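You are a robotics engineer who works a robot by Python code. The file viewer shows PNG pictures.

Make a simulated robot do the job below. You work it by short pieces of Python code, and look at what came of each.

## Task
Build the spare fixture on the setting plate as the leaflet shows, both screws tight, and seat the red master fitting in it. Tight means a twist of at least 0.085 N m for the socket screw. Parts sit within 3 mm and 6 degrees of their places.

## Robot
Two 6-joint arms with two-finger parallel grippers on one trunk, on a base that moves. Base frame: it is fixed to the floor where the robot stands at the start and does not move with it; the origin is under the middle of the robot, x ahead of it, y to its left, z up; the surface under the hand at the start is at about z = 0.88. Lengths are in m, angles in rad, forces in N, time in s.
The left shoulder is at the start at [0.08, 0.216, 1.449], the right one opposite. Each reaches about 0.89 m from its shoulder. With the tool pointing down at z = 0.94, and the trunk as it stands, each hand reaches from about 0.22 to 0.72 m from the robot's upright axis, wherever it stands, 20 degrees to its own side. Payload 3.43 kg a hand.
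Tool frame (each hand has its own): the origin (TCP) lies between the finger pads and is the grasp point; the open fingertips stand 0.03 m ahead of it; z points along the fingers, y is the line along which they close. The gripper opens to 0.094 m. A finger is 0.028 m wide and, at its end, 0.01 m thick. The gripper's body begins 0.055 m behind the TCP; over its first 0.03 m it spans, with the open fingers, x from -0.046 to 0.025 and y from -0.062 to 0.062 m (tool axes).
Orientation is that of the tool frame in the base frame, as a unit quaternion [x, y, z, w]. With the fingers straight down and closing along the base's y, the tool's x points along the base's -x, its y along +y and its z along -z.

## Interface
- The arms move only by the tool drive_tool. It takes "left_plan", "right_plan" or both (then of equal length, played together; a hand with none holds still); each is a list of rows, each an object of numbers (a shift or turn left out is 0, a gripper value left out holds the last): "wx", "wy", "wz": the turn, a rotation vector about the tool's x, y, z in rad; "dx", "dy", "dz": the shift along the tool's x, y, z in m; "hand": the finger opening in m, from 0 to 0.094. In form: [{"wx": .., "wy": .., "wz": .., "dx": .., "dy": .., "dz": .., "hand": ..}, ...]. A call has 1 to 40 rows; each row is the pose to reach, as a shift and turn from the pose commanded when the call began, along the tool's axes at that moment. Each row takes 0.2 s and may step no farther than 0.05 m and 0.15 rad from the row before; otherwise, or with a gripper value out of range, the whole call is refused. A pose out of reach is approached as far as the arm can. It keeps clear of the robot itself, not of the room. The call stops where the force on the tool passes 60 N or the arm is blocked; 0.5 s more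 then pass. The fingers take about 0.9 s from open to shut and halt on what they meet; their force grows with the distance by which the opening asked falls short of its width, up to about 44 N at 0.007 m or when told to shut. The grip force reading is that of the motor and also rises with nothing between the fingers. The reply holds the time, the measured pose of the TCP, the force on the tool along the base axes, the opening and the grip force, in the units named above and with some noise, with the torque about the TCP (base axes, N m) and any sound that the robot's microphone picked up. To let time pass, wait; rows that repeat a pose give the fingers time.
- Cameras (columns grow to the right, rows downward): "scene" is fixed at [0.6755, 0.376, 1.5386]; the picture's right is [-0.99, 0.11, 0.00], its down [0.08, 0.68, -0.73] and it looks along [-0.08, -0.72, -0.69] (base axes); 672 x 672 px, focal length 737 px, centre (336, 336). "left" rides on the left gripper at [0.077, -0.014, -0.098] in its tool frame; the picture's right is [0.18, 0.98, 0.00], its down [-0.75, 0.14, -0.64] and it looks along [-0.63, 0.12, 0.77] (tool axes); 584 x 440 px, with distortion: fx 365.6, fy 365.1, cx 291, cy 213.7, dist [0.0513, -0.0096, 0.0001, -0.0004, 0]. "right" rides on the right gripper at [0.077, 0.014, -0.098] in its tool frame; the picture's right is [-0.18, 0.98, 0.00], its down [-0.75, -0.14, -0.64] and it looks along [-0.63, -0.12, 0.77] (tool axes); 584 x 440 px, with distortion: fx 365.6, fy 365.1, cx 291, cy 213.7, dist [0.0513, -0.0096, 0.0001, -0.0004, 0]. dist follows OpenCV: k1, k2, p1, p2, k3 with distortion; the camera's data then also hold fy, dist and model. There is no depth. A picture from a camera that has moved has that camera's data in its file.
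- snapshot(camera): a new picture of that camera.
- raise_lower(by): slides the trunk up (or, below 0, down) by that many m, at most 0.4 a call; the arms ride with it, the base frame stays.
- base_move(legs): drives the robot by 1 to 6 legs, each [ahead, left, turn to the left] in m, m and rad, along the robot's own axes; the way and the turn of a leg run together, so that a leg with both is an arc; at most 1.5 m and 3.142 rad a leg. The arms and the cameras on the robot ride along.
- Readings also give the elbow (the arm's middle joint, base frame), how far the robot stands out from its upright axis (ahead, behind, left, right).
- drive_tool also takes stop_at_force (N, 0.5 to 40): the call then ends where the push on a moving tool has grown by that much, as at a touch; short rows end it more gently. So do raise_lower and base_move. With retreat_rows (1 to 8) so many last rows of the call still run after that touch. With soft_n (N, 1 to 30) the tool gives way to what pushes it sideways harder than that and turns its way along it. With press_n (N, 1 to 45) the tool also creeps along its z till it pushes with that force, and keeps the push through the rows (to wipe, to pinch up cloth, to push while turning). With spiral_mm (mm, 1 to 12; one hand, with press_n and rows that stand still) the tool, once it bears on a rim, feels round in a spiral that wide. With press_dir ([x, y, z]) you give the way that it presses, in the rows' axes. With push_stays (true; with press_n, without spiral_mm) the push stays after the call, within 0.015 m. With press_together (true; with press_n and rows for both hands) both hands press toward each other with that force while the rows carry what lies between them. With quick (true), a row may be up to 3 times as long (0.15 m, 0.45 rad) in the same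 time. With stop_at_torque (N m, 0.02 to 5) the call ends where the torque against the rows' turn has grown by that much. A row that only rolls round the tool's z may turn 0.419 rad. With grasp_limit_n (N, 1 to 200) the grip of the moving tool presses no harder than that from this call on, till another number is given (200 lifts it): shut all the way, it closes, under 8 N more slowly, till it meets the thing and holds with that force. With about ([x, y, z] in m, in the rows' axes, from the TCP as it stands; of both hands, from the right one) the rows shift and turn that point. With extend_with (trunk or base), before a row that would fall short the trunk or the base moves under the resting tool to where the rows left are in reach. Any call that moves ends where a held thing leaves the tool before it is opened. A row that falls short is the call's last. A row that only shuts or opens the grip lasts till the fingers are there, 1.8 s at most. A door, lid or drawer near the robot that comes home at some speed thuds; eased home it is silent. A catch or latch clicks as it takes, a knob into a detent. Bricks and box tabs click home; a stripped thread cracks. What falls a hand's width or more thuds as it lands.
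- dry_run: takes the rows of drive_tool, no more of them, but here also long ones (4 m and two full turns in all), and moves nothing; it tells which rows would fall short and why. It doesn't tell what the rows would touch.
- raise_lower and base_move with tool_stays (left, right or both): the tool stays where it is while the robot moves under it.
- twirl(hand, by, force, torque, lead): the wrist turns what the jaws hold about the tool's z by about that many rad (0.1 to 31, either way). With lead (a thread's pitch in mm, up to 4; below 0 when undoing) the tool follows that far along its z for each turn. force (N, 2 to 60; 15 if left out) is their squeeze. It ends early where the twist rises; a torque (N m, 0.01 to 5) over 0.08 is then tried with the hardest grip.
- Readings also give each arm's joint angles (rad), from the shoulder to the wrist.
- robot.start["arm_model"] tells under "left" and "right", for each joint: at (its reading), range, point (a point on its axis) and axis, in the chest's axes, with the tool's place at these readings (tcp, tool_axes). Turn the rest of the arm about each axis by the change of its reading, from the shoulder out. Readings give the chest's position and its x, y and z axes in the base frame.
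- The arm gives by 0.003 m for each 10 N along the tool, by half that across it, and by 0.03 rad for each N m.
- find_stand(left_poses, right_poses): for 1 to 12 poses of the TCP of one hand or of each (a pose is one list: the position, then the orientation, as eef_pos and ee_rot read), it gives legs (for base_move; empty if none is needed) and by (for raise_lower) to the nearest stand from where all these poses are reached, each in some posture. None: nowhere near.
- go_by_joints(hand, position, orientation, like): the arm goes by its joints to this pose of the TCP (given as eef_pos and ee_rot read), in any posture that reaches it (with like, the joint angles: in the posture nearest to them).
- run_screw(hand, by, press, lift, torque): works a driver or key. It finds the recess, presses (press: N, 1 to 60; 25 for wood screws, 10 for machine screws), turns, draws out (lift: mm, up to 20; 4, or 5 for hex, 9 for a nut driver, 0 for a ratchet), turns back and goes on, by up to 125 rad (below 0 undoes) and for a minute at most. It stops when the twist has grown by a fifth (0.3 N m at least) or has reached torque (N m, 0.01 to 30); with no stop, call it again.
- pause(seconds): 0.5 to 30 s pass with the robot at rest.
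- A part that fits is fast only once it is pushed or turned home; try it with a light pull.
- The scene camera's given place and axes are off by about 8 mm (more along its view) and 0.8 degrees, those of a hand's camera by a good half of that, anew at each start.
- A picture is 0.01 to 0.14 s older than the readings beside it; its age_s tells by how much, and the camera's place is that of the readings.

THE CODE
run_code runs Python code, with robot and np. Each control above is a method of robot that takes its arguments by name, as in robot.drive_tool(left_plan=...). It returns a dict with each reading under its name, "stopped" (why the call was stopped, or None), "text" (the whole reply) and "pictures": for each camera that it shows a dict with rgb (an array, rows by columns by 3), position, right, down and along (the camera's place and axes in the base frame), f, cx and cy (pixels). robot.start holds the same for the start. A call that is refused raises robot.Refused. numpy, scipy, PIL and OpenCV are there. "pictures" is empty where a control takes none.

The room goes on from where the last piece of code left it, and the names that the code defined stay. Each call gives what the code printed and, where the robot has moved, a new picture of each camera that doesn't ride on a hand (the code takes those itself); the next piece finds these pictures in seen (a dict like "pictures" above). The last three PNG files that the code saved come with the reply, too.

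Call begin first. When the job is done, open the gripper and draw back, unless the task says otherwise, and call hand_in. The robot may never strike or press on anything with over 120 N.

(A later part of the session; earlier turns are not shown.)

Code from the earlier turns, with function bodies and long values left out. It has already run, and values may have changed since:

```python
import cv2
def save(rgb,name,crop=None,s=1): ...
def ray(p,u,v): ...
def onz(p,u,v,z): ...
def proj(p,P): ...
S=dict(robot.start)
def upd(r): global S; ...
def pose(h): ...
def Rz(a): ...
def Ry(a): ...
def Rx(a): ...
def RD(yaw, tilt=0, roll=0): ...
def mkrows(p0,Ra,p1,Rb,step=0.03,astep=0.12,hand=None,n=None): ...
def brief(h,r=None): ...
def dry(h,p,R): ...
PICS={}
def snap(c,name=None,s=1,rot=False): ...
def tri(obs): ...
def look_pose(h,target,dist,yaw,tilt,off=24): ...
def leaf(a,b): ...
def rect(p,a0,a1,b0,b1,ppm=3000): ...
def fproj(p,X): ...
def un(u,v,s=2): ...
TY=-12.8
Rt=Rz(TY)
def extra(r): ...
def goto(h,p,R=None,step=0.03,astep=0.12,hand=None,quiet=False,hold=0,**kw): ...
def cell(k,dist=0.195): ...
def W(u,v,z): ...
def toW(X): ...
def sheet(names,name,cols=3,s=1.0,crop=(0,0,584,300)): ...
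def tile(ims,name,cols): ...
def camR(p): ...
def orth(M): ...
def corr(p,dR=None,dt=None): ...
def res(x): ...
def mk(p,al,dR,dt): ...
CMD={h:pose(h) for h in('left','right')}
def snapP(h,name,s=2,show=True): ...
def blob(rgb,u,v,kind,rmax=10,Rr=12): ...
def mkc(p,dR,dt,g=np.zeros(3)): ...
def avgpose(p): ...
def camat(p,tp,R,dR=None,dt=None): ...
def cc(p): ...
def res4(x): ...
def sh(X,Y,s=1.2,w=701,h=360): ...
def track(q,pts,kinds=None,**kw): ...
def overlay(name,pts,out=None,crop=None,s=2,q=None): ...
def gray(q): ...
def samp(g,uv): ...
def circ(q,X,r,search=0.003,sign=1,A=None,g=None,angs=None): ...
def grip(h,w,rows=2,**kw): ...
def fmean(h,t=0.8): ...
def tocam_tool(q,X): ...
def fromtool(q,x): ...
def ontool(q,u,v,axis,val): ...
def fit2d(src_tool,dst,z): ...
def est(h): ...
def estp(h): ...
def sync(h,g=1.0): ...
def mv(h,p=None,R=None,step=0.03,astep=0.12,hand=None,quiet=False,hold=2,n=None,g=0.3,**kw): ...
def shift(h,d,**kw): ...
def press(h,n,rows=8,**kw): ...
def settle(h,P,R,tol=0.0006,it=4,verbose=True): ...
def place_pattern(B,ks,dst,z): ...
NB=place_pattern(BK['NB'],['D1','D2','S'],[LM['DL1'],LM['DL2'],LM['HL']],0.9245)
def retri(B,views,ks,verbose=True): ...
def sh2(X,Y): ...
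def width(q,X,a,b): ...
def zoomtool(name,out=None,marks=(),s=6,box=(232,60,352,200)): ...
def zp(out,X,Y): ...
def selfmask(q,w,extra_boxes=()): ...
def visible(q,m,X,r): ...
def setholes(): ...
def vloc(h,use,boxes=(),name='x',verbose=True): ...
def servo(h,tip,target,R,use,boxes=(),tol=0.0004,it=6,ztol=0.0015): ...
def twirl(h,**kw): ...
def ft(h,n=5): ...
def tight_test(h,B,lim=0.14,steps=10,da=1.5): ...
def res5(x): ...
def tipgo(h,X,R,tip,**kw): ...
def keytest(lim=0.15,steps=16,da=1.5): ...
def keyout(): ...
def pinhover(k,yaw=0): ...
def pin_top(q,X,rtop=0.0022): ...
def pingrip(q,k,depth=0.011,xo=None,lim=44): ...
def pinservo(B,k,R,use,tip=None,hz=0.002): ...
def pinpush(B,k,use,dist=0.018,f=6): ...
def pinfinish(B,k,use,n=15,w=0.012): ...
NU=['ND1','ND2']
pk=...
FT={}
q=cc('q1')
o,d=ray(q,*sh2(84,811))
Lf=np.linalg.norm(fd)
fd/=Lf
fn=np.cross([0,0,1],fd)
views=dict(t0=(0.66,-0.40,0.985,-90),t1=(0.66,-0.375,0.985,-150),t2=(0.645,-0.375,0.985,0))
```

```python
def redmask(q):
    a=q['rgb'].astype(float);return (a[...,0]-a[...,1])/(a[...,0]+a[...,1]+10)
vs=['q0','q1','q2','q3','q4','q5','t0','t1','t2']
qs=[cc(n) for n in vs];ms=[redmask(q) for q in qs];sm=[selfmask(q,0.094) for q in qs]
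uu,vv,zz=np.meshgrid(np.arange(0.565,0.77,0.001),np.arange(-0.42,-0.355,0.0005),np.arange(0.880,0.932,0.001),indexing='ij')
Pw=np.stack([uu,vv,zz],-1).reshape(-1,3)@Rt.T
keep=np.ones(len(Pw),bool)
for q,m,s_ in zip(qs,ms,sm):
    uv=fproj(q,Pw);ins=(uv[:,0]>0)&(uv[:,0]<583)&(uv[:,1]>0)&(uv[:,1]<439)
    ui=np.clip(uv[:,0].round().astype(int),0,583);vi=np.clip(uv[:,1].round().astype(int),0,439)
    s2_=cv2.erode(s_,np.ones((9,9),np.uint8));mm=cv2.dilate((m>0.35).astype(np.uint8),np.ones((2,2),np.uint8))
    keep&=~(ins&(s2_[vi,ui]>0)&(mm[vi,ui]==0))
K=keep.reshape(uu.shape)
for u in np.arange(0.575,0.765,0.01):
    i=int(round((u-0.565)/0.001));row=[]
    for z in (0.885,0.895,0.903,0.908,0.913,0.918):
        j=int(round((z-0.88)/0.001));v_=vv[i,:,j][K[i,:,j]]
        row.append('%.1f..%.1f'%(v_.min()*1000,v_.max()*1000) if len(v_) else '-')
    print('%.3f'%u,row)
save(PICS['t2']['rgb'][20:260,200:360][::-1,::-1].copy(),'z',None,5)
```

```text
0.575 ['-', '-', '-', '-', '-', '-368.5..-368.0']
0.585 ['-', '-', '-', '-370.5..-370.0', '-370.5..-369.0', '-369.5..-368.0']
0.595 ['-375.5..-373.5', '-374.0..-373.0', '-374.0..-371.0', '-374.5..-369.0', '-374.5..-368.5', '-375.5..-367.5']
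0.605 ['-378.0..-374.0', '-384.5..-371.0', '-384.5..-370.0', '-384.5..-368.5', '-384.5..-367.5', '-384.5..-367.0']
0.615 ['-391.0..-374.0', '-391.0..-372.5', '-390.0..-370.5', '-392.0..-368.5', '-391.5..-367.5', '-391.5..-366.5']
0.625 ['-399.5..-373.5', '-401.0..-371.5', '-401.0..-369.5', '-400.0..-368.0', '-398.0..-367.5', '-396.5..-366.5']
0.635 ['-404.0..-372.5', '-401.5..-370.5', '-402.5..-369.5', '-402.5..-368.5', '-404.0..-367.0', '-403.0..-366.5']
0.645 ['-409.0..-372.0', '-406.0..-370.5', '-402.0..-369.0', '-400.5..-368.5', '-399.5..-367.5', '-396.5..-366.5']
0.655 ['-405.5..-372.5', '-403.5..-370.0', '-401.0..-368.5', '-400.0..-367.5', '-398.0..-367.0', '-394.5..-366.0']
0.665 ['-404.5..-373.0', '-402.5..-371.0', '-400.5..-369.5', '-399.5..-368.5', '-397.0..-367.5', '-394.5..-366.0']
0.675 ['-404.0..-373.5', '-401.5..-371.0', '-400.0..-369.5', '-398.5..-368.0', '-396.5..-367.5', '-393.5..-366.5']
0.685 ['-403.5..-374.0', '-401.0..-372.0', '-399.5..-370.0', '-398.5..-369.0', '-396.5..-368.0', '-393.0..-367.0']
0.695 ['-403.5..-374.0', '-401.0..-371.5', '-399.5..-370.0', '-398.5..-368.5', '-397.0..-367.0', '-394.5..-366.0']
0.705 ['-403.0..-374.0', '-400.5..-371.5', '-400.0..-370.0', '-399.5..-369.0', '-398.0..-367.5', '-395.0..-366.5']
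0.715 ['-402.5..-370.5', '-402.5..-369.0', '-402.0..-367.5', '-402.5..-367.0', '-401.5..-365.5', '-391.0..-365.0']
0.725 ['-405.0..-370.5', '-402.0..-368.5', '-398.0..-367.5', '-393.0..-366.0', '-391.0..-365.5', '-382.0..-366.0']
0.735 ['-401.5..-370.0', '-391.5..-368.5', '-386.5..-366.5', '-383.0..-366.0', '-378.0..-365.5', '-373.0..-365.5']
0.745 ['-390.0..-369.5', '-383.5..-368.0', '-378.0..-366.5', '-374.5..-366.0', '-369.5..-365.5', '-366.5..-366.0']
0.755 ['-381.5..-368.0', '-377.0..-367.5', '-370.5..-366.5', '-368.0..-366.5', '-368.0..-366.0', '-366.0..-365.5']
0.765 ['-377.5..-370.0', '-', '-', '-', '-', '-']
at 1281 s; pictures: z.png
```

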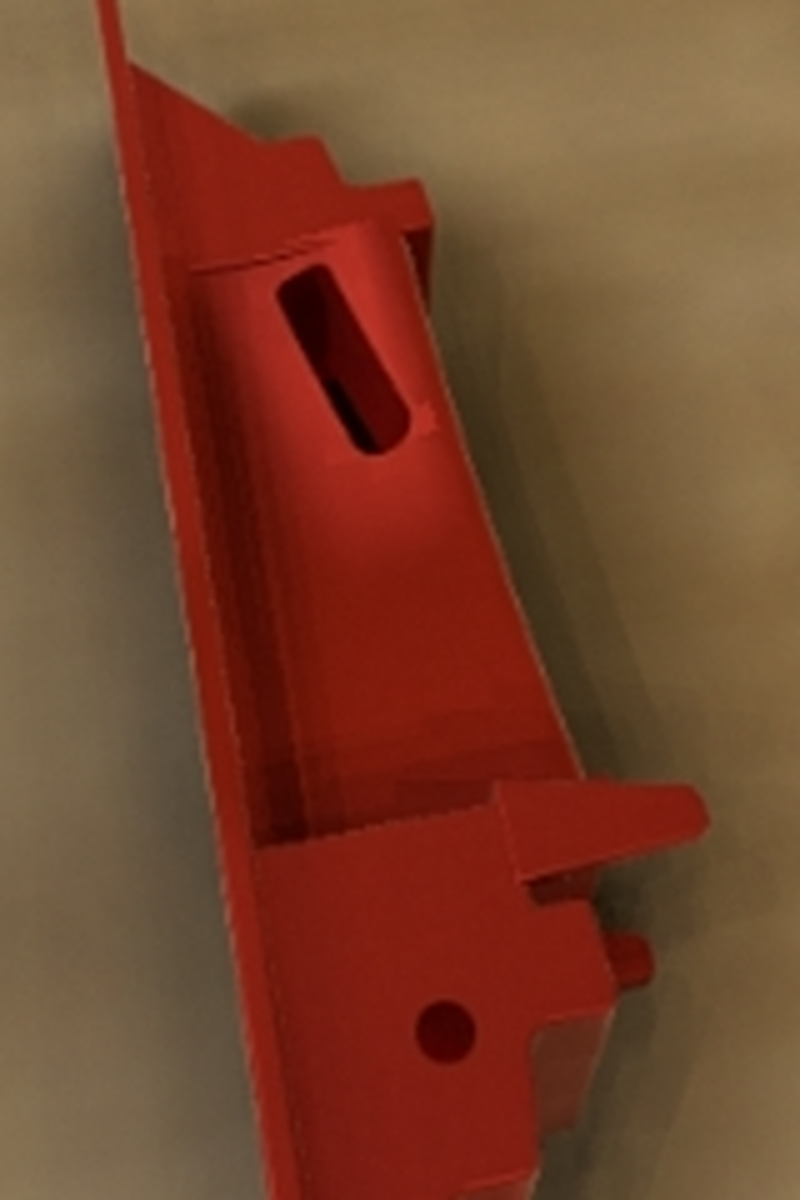

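```python
Pf=W(0.662,-0.383,0.9265);Rf=RD(TY-0.2)
mv('right',Pf+[0,0,0.045],Rf,hand=0.052,quiet=True);settle('right',Pf+[0,0,0.045],Rf,it=1,tol=0.001)
mv('right',Pf,Rf,step=0.003,stop_at_force=4);settle('right',Pf,Rf,it=2,tol=0.0008)
snapP('right','u0',show=False);a=zoomtool('u0',box=(172,0,412,280),s=2.5 if 0 else 2)
grip('right',0.0,grasp_limit_n=200)
PFg,RFg=estp('right');print(toW(PFg))
snapP('right','u1',show=False);b=zoomtool('u1',box=(172,0,412,280),s=2)
mv('right',CMD['right'][0]+[0,0,0.015],Rf,step=0.002,g=0);print(ft('right',3))
snapP('right','u2',show=False);c=zoomtool('u2',box=(172,0,412,280),s=2)
save(np.hstack([a,b,c]),'u');zoomtool('u2',box=(192,0,392,290),s=4);
```

```text
err mm [1.14 1.33 0.95] deg [-0.08 -0.04  0.01]
  err mm [-0.77 -0.95 -0.05] deg [-0.1  -0.04 -0.02]
right t=1286.5 p [ 0.562  -0.5183  0.9252] ypr [-13.09   0.01   0.11] F [0.7, -0.6, -0.6] T [0.01, 0.0, -0.02] w 0.0516 gf 0.1 stop: None
  err mm [-0.65 -1.82  0.31] deg [-0.09 -0.05  0.01]
  err mm [ 0.29 -0.36 -0.86] deg [-0.12 -0.06  0.05]
right t=1288.8 p [ 0.5603 -0.5191  0.9274] ypr [-13.09   0.01   0.11] F [-0.8, 1.0, -0.6] T [0.0, -0.07, -0.04] w 0.035 gf 43.7 stop: None
[ 0.6621 -0.3828  0.927 ]
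right t=1290.9 p [ 0.5609 -0.5206  0.9422] ypr [-13.09   0.01   0.11] F [0.4, 0.8, -2.7] T [0.02, 0.0, 0.0] w 0.035 gf 44.3 stop: None
(array([ 0.1933,  0.0867, -3.09  ]), array([-0.01, -0.01, -0.02]))
at 1292 s; pictures: scene, u1.png, u.png, u2.png
```

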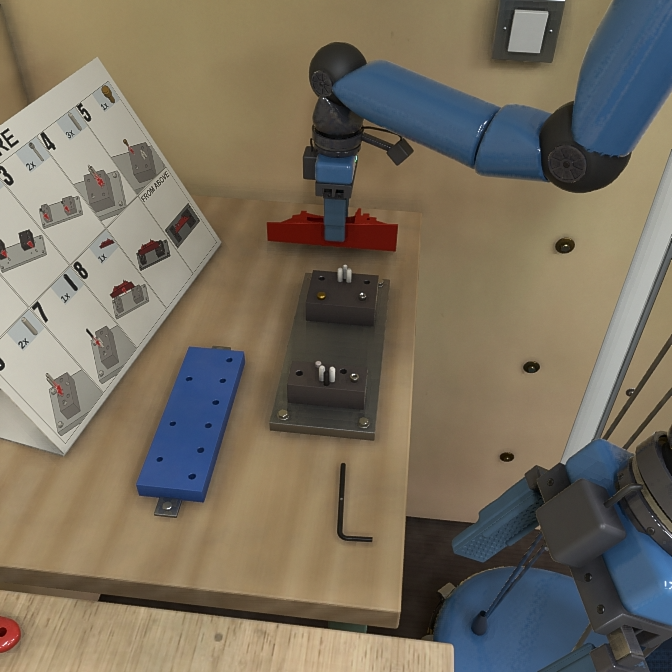

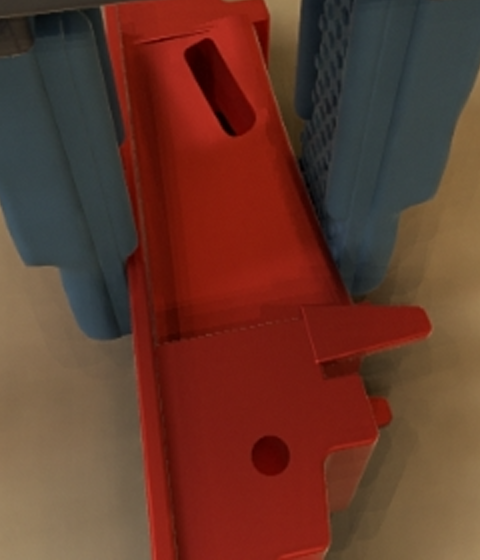

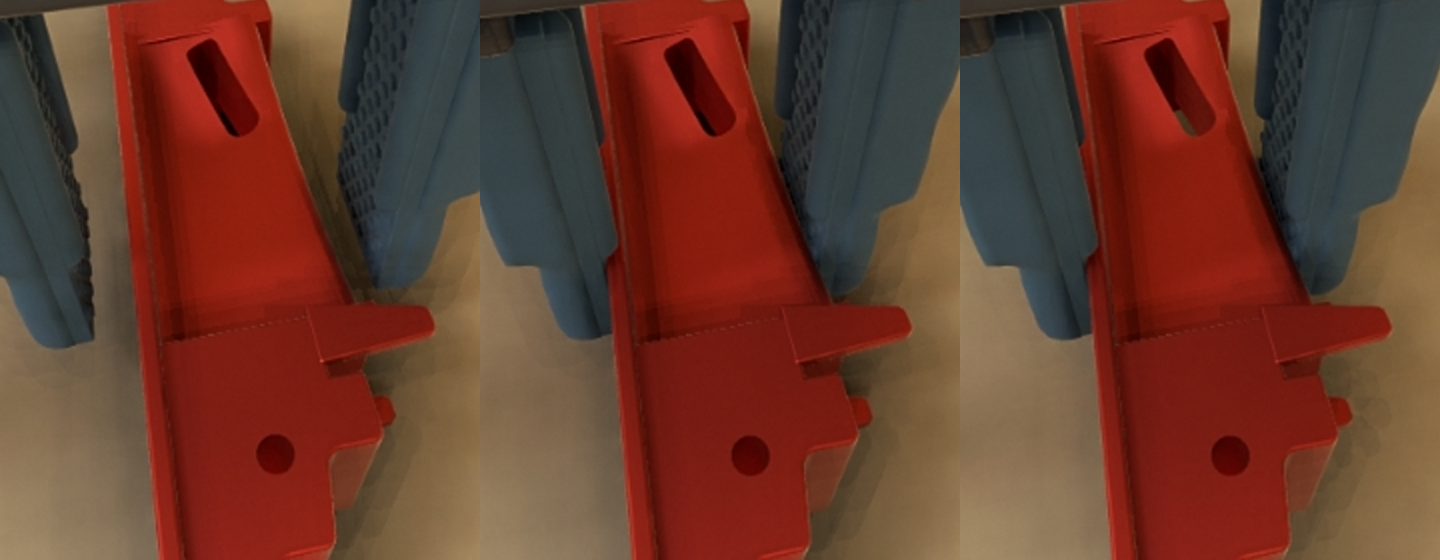

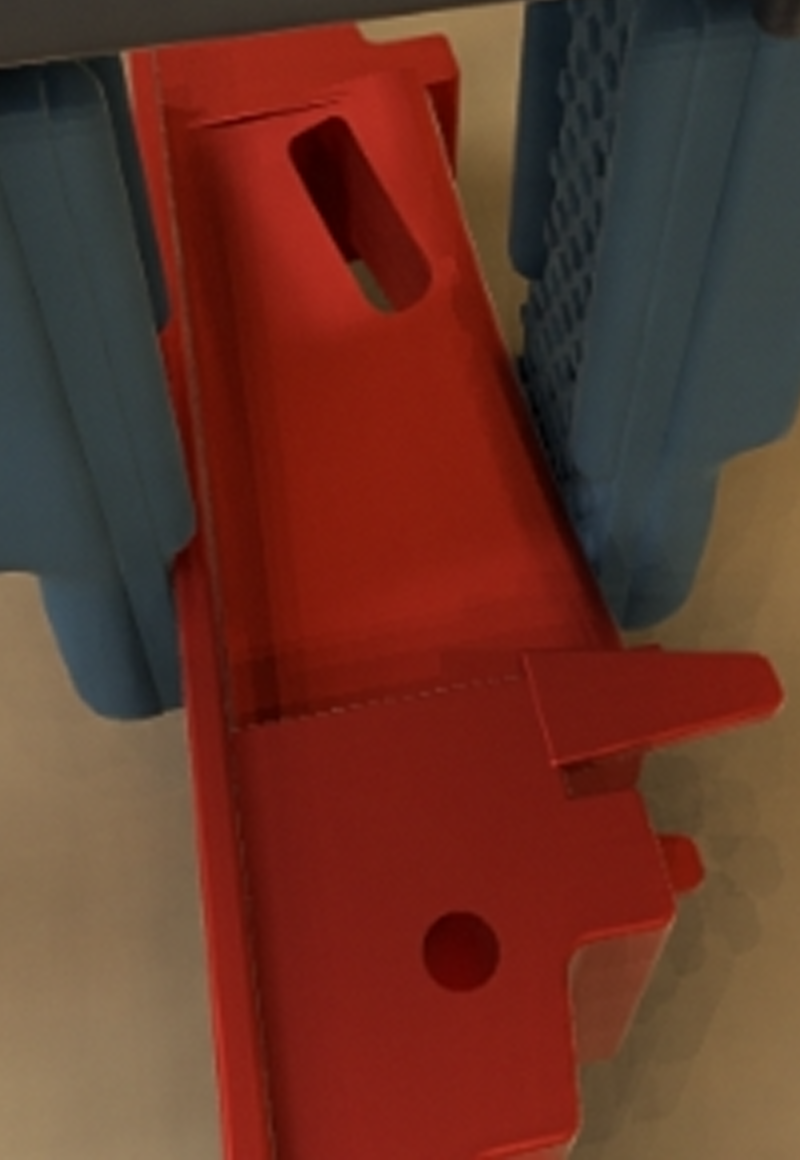

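```python
print(FT)
print(PFg, toW(PFg))
```

```text
{'TR': array([ 0.4779, -0.4839,  0.9267]), 'BR': array([ 0.4776, -0.4832,  0.8813]), 'BL': array([ 0.6614, -0.5258,  0.8798]), 'hole': array([ 0.5164, -0.5092,  0.9212]), 'horn': array([ 0.5243, -0.5392,  0.9197]), 'lug': array([ 0.606 , -0.5506,  0.9129]), 'tr': array([ 0.5381, -0.5011,  0.9195]), 'slotR': array([ 0.5785, -0.533 ,  0.9072]), 'slotL': array([ 0.6033, -0.532 ,  0.912 ]), 'st1': array([ 0.5038, -0.5112,  0.9209]), 'st2': array([ 0.5124, -0.523 ,  0.9205]), 'TL': array([ 0.6603, -0.5256,  0.9121])}
[ 0.5608 -0.52    0.927 ] [ 0.6621 -0.3828  0.927 ]
at 1292 s; pictures: none, as the robot has not moved
```

```python
print(list(PICS.keys()))
import glob,os
print(sorted(glob.glob('*.png'),key=os.path.getmtime)[:80])
snapP('scene','sc_a',s=2)
snapP('right','u3')
brief('right');brief('left')
print(os.getcwd())
```

```text
['l1', 'r1', 'l2', 'cell1', 'cell2', 'cell3', 'cell4', 'cell5', 'cell10', 'cell9', 'cell8', 'cell7', 'cell6', 's1', 'c0', 'c1', 'c2', 'c3', 'c4', 'c5', 'c6', 'c7', 'c8', 'c9', 'c10', 'c11', 'c12', 'c13', 'c14', 'c15', 'd0', 'd1', 'd2', 'd3', 'd4', 'd5', 'd6', 'd7', 'd8', 'd9', 'd10', 'd11', 'd12', 'd13', 'd14', 'd15', 'd16', 'd17', 'd18', 'd19', 'd20', 'd21', 'e0', 'e1', 'e2', 'e3', 'e4', 'e5', 'e6', 'e7', 'closed', 'touch', 'x', 'g1', 'h1', 'h2', 'h3', 'nb1', 'g2', 'h4', 'f0', 'f1', 'f2', 'f3', 'f4', 'f5', 'f6', 'f7', 'k0', 'k1', 'k2', 'k3', 'k4', 'k5', 'g3', 'g4', 'g5', 'g6', 'm0', 'm1', 'm2', 'L0', 'L1', 'L2', 'L3', 'L4', 'L5', 'L6', 'L7', 'L8', 'n1', 'n2', 'n3', 'o1', 'o1l', 'o2', 'o3', 'o4', 'o4l', 'o5', 'o6', 'o6l', 'z2', 'o7', 'o8', 'ph', 'pg', 'pl', 'pt', 'ps', 'pi', 'pf', 'bh', 'bg', 'bl', 'bt', 'bs', 'bs0', 'q0', 'q1', 'q2', 'q3', 'q4', 'q5', 't0', 't1', 't2', 'u0', 'u1', 'u2']
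['left.png', 'right.png', 'a.png', 'b.png', 'l1.png', 'r1.png', 'r1r.png', 'l2.png', 'cell1.png', 'cell2.png', 'cell3.png', 'cell4.png', 'cell5.png', 'cell10.png', 'cell9.png', 'cell8.png', 'cell7.png', 'cell6.png', 's1.png', 'closed.png', 'touch.png', 'g1.png', 'h1.png', 'h2.png', 'h3.png', 'nb1.png', 'g2.png', 'h4.png', 'g4.png', 'g6.png', 'g3.png', 'g5.png', 't.png', 'n2.png', 'n3.png', 'o1.png', 'o1l.png', 'o2.png', 'o3.png', 'o4.png', 'o4l.png', 'o5.png', 'z2.png', 'z0.png', 'o6.png', 'o6l.png', 'o7.png', 'o8.png', 'n1.png', 'pt.png', 'bh.png', 'bg.png', 'bl.png', 'bgl.png', 'bt.png', 'bs0.png', 'bs.png', 'ph.png', 'pg.png', 'pl.png', 'pgl.png', 'ps.png', 'pi.png', 'pf.png', 'sh2.png', 'sh1.png', 'z.png', 'u0.png', 'u1.png', 'u.png', 'u2.png']
right t=1292.4 p [ 0.5609 -0.5206  0.9421] ypr [-13.09   0.01   0.11] F [0.0, 1.1, -3.2] T [-0.01, 0.01, -0.04] w 0.035 gf 43.6 stop: None
left t=1292.4 p [0.5288 0.1701 1.1105] ypr [  0.13 -35.17  -0.04] F [-0.6, 0.5, 0.3] T [0.02, 0.0, 0.01] w 0.0937 gf 0.1 stop: None
/workdir/runs/start0
at 1292 s; pictures: sc_a.png, u3.png
```

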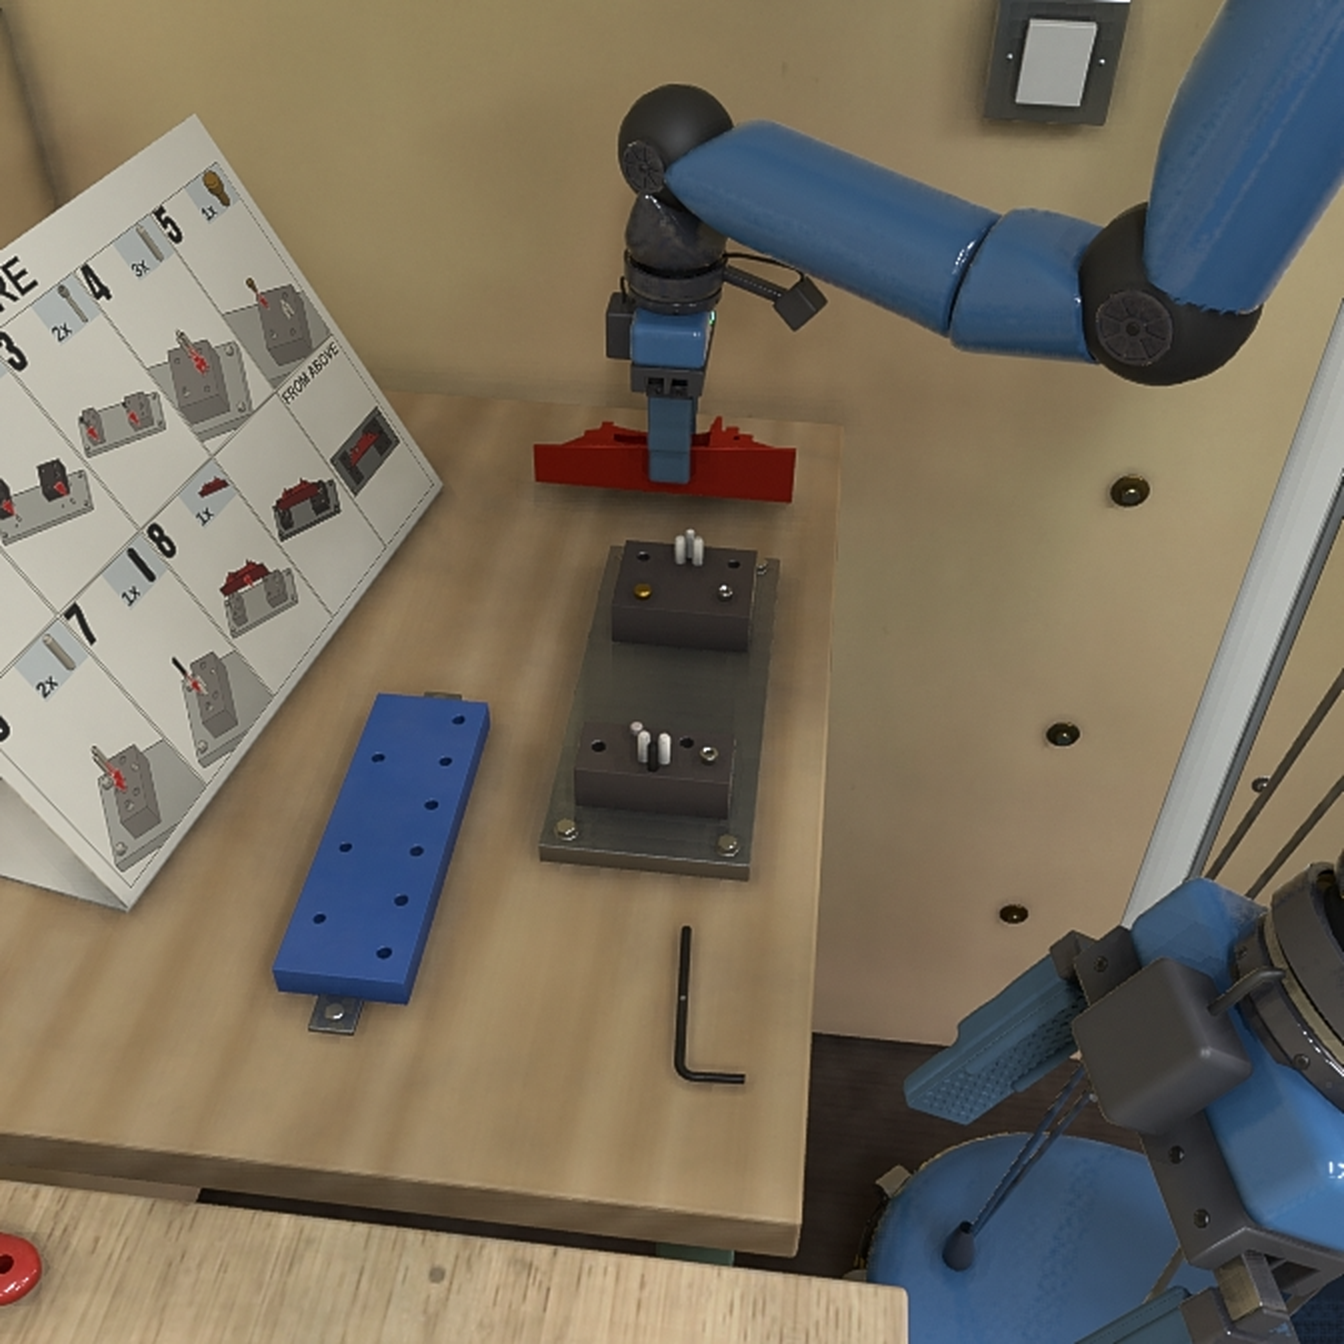

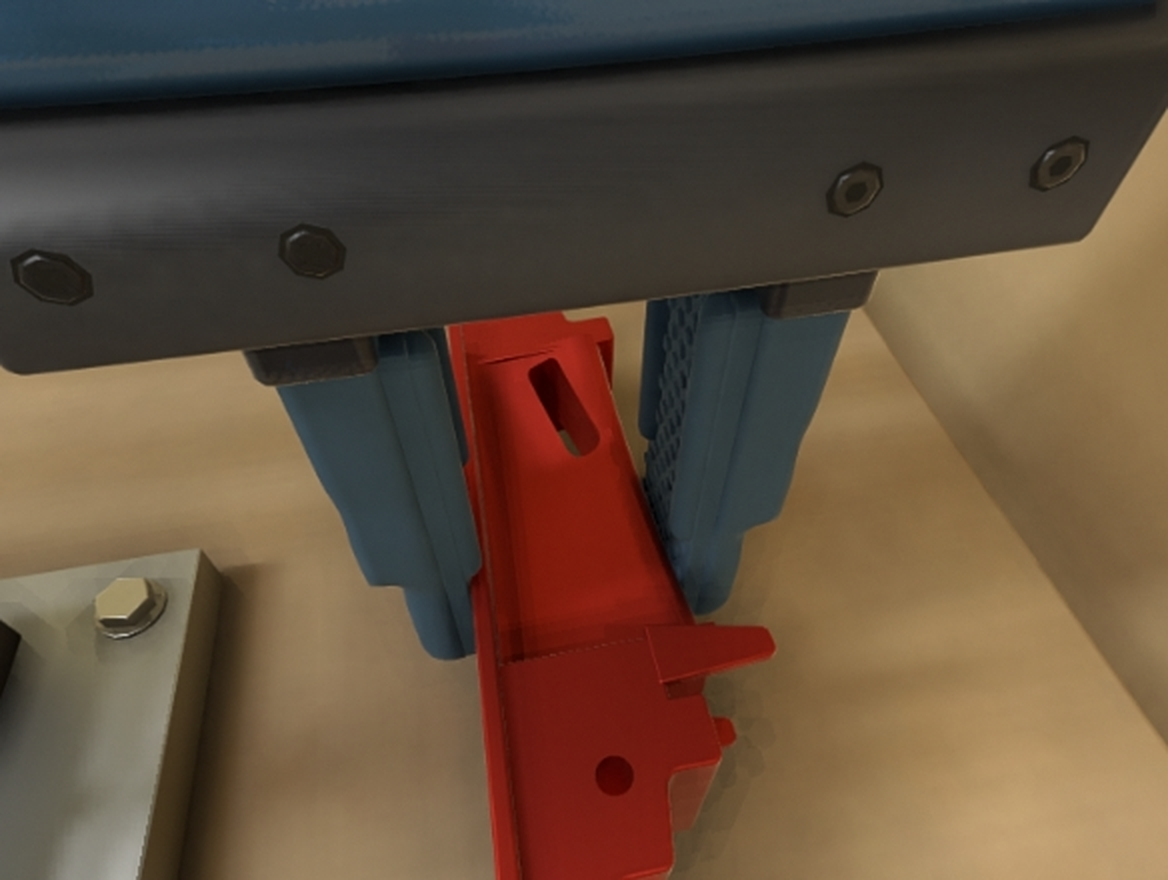

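View /workdir/runs/start0/cell8.png

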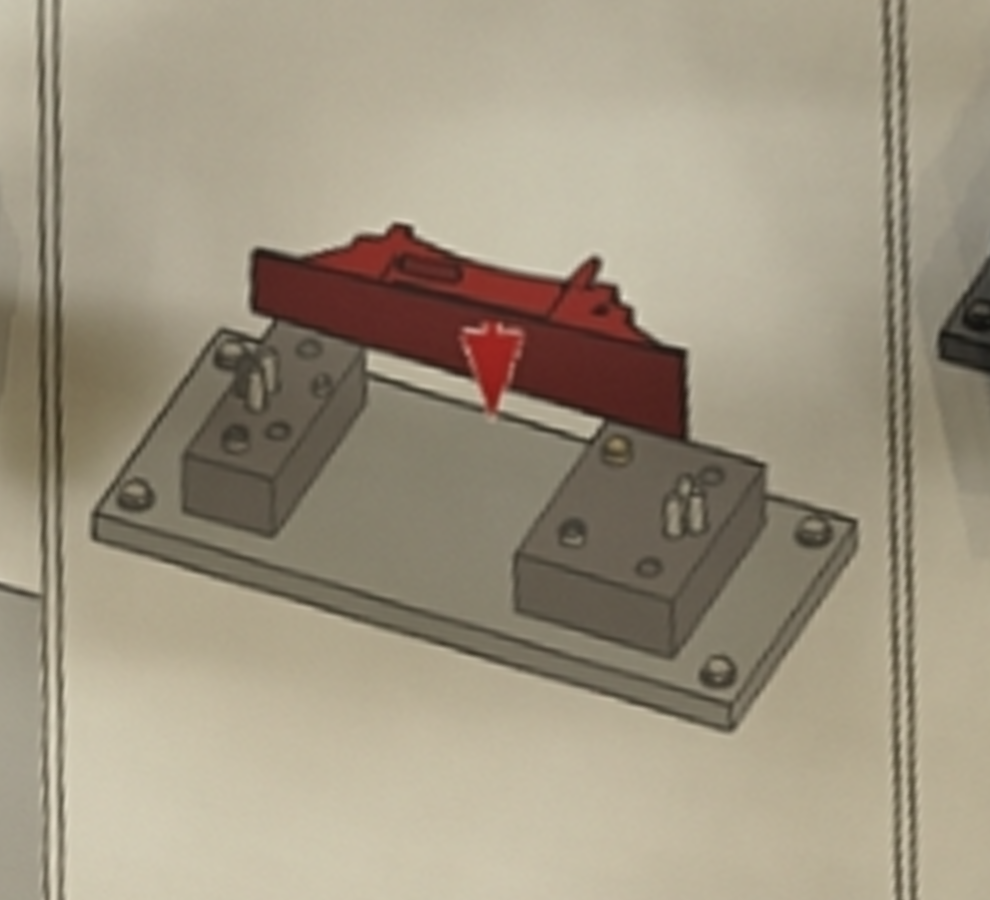

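View /workdir/runs/start0/cell9.png

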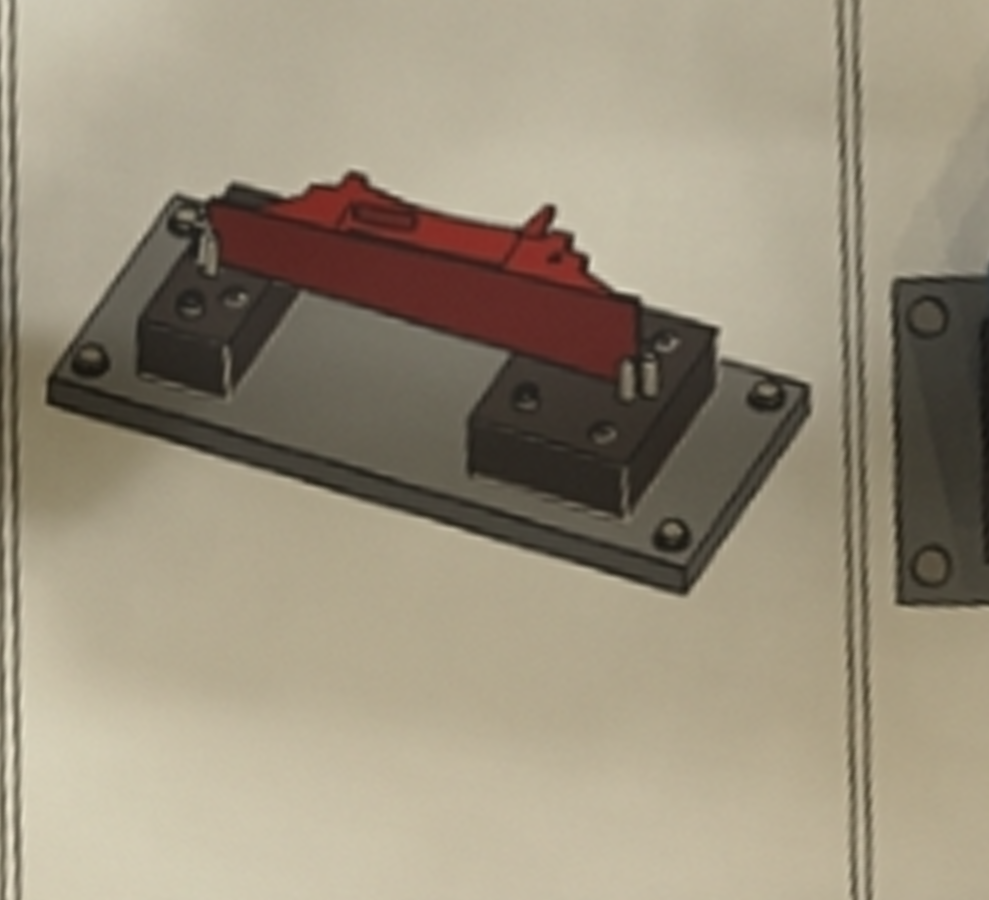

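View /workdir/runs/start0/cell10.png

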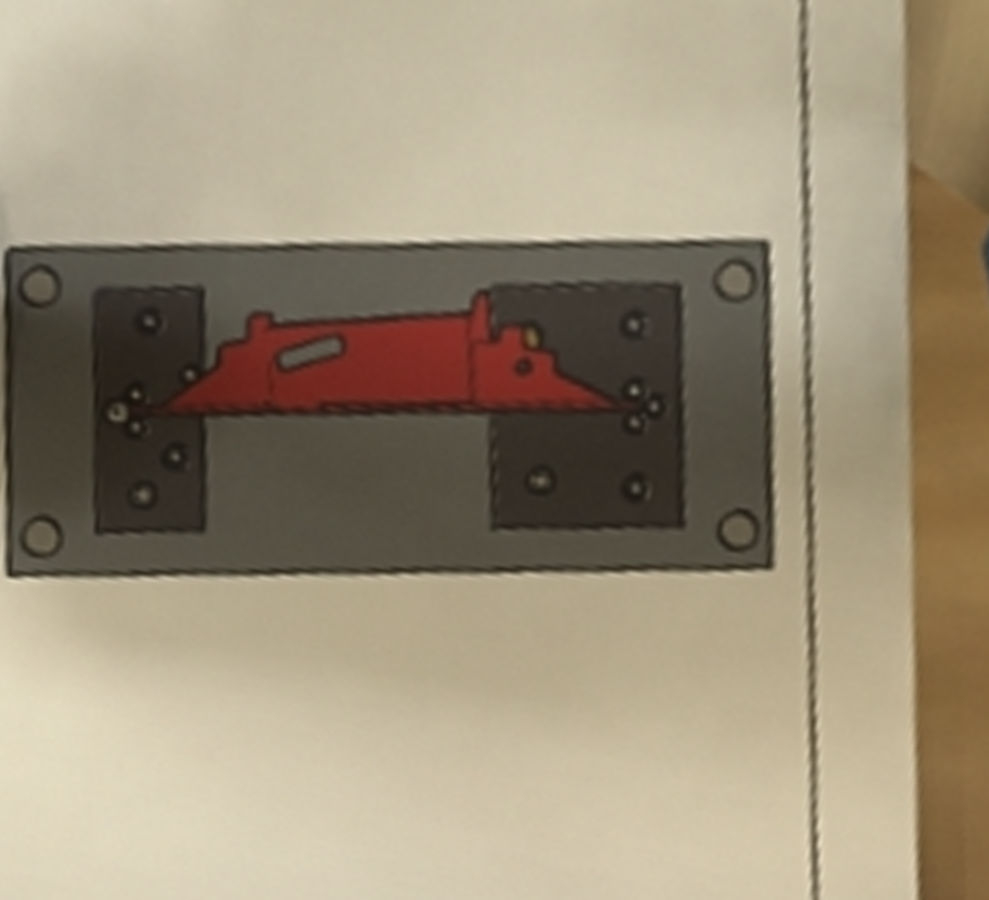

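```python
mv('right',W(0.662,-0.383,1.015),RD(TY-0.2),step=0.012)
dry('right',W(0.654,-0.30,1.015),RD(TY+20))
dry('right',W(0.654,-0.1655,1.015),RD(TY+90))
print(S['right_joint angles'])
```

```text
right t=1294.3 p [ 0.5608 -0.5202  1.0144] ypr [-13.09   0.01   0.11] F [-0.1, -0.1, -2.8] T [-0.02, 0.05, 0.02] w 0.035 gf 44.0 stop: None
every row is in reach
every row is in reach
[0.723, 0.133, 0.0, 1.77, 0.0, -1.904, -0.492]
at 1294 s; pictures: scene
```

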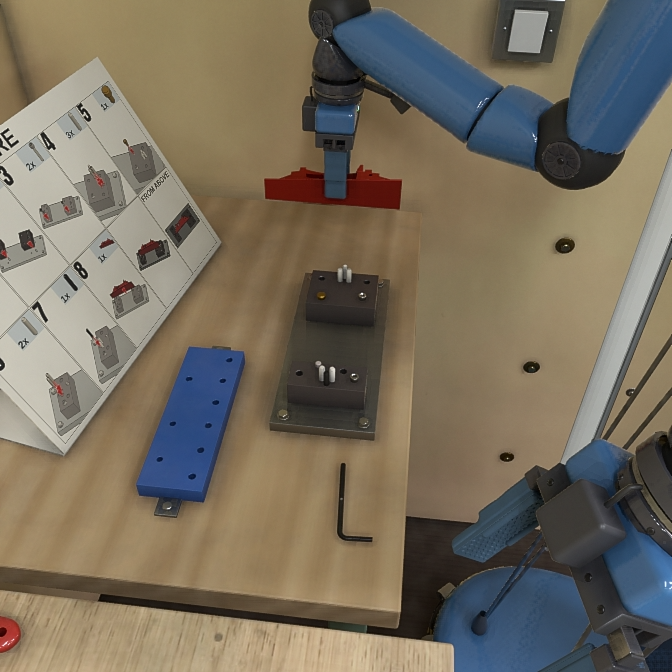

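```python
mv('right',W(0.654,-0.1655,1.015),RD(TY-0.2),step=0.015)
mv('right',W(0.654,-0.1655,1.015),RD(TY+90),astep=0.07)
settle('right',W(0.654,-0.1655,1.015),RD(TY+90))
snapP('right','v0');snapP('scene','sc_b',show=False)
save(PICS['sc_b']['rgb'],'sc_b',(220,160,460,460),4)
print(S['right_joint angles'],S['right_elbow'] if 'right_elbow' in S else [k for k in S])
```

```text
right t=1297.9 p [ 0.5993 -0.307   1.0152] ypr [-12.97  -0.35  -0.07] F [-0.1, -0.2, -3.1] T [-0.01, 0.04, 0.0] w 0.035 gf 43.8 stop: None
right t=1303.0 p [ 0.6017 -0.3068  1.0139] ypr [77.34 -0.09 -0.07] F [0.5, 0.7, -2.7] T [0.0, 0.0, 0.0] w 0.035 gf 43.9 stop: None
  err mm [-1.88  0.11  0.63] deg [-0.    0.12 -0.06]
  err mm [-0.06 -0.52 -0.34] deg [-0.01  0.13  0.02]
[0.143, -0.019, 0.0, 1.953, 0.0, -1.93, -1.487] [0.2916, -0.2626, 1.1446]
at 1304 s; pictures: scene, v0.png, sc_b.png
```

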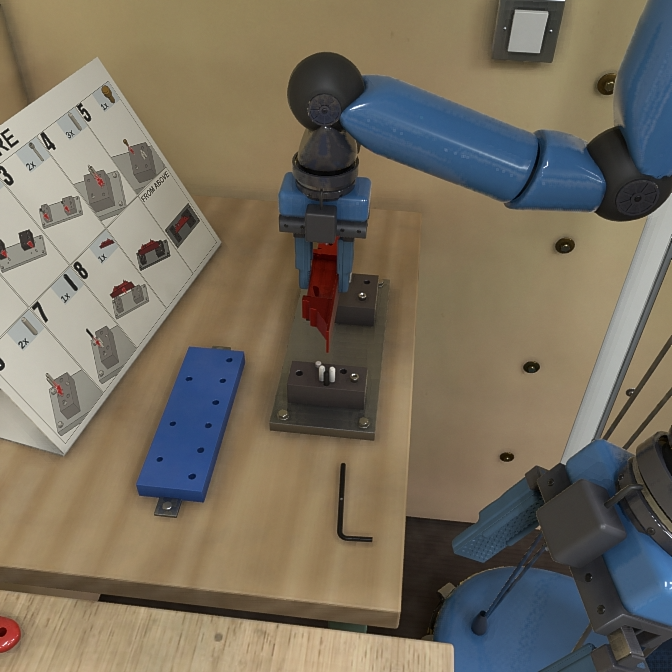

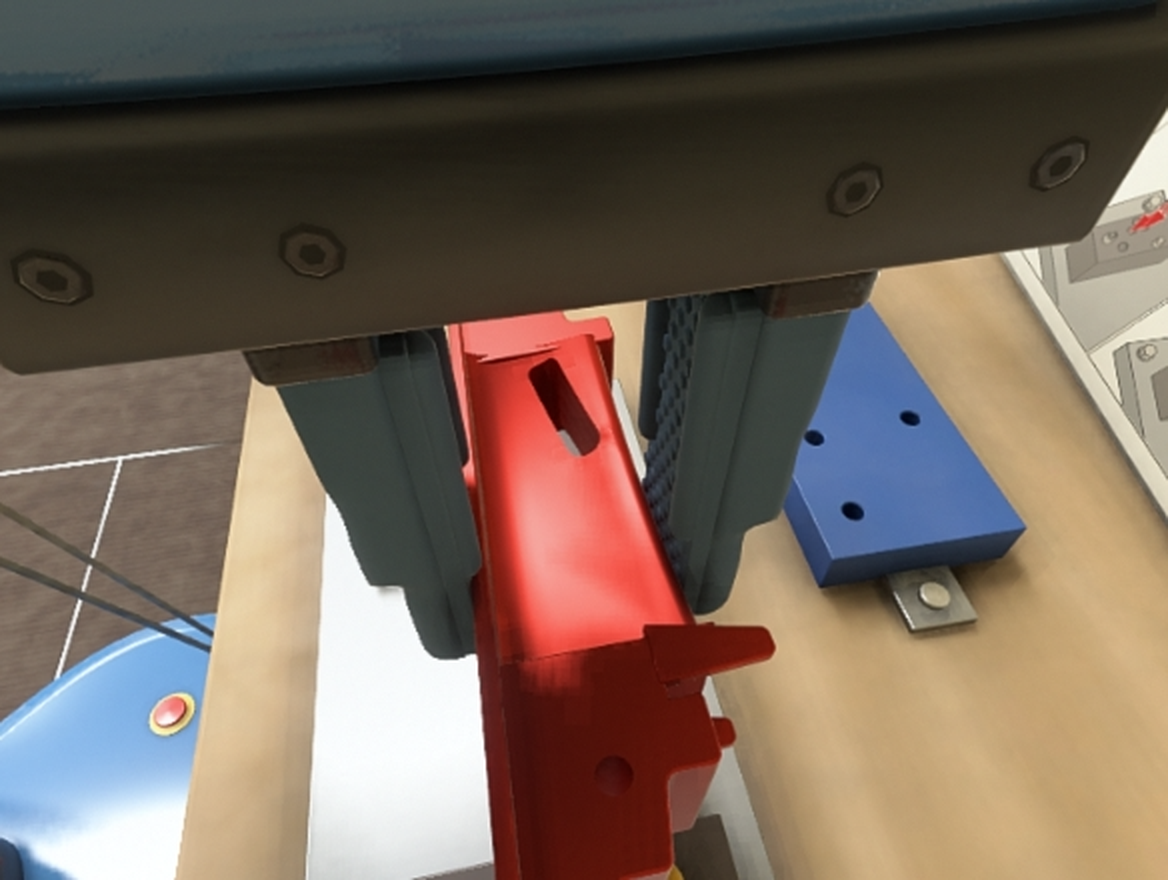

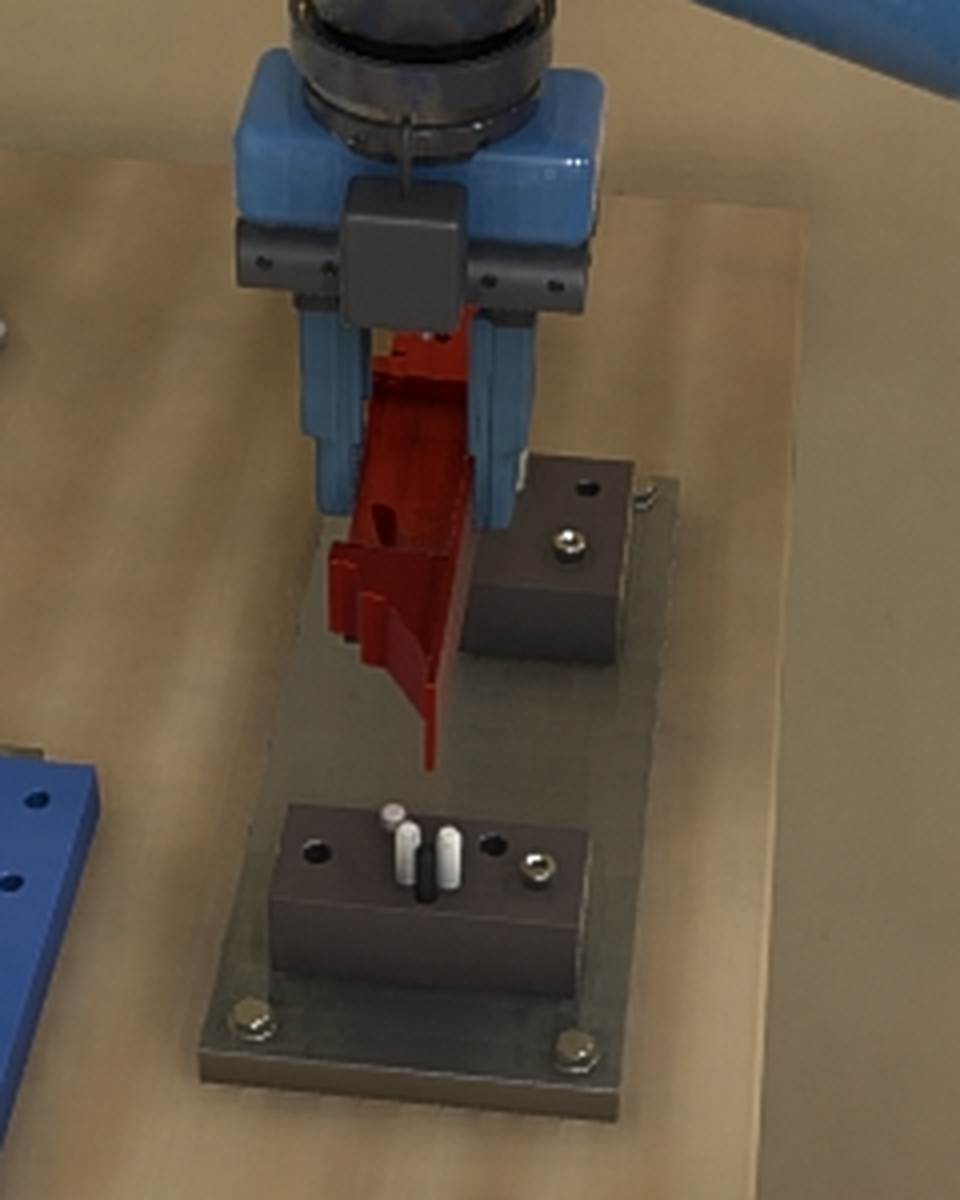

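```python
mv('right',W(0.654,-0.1655,0.995),RD(TY+90),step=0.004,stop_at_force=4)
settle('right',W(0.654,-0.1655,0.995),RD(TY+90))
snapP('scene','sc_c',show=False)
save(PICS['sc_c']['rgb'],'sc_c',(280,280,380,410),9)
pts={'NBpin':W(0.6379,-0.065,0.943),'WBpin':W(0.6379,-0.256,0.943)}
for P,R in [(W(0.53,-0.03,1.0),RD(TY-10,20)),(W(0.55,-0.02,0.99),RD(TY-30,25)),(W(0.56,-0.01,0.98),RD(TY-45,25)),(W(0.638,0.02,0.98),RD(TY-90,25))]:
    q=camat(PICS['L8'],P,R)
    print(toW(P),'cam',toW(q['position']),{k:np.round(fproj(q,X)[0]) for k,X in pts.items()})
    dry('left',P,R)
```

```text
right t=1305.5 p [ 0.5994 -0.3062  0.996 ] ypr [77.18 -0.09 -0.07] F [0.5, 1.2, -3.8] T [0.02, -0.03, 0.02] w 0.035 gf 44.0 stop: None
  err mm [ 0.62  0.33 -1.35] deg [-0.02  0.12 -0.01]
  err mm [ 0.44  0.28 -1.04] deg [-0.02  0.11 -0.01]
[ 0.53 -0.03  1.  ] cam [ 0.4202 -0.0221  1.0716] {'NBpin': array([240., 211.]), 'WBpin': array([-38., 196.])}
every row is in reach
[ 0.55 -0.02  0.99] cam [0.4445 0.0279 1.0517] {'NBpin': array([273., 204.]), 'WBpin': array([ 58., 226.])}
every row is in reach
[ 0.56 -0.01  0.98] cam [0.4705 0.0635 1.0417] {'NBpin': array([290., 217.]), 'WBpin': array([119., 257.])}
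every row is in reach
[0.638 0.02  0.98 ] cam [0.6267 0.1353 1.0417] {'NBpin': array([266., 207.]), 'WBpin': array([247., 284.])}
every row is in reach
at 1306 s; pictures: scene, sc_c.png
```

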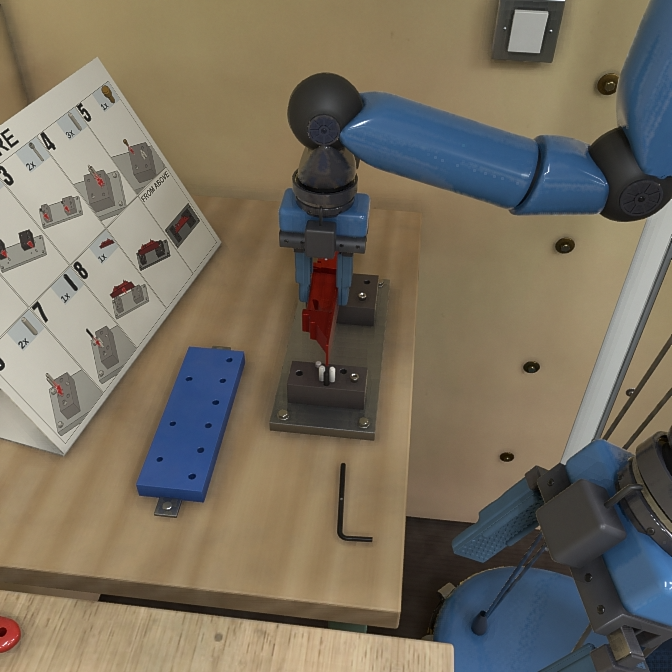

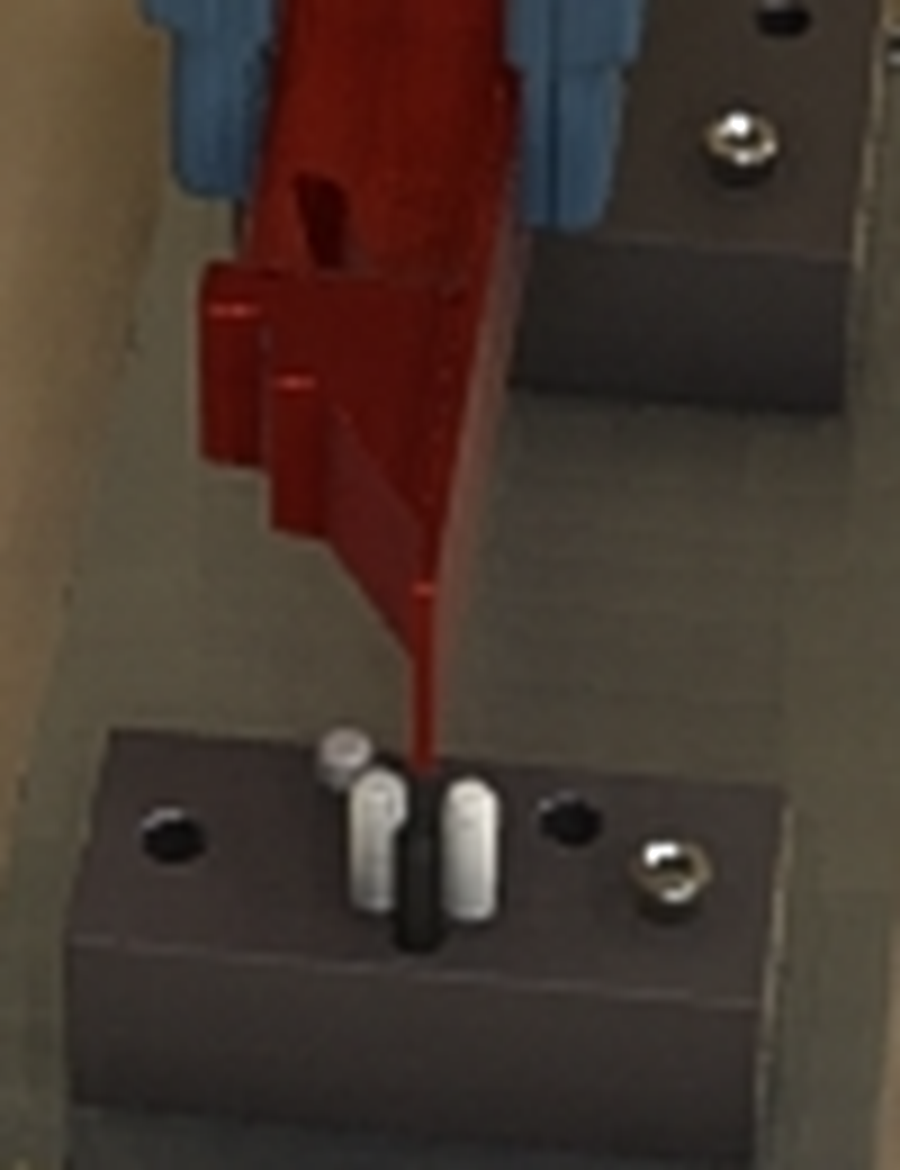

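```python
mv('left',W(0.53,0.05,1.05),RD(TY-10,25),step=0.02)
mv('left',W(0.53,-0.03,1.0),RD(TY-20,22),step=0.012,stop_at_force=6)
snapP('left','w0')
```

```text
left t=1309.5 p [ 0.5275 -0.0695  1.0503] ypr [-22.56 -24.95   0.03] F [0.2, 0.0, 0.8] T [0.01, 0.0, 0.04] w 0.0937 gf 0.2 stop: None
left t=1313.8 p [ 0.511  -0.146   1.0007] ypr [-32.68 -22.27  -0.09] F [0.7, 0.1, 0.6] T [-0.02, 0.01, 0.01] w 0.0937 gf 0.1 stop: None
at 1314 s; pictures: scene, w0.png
```

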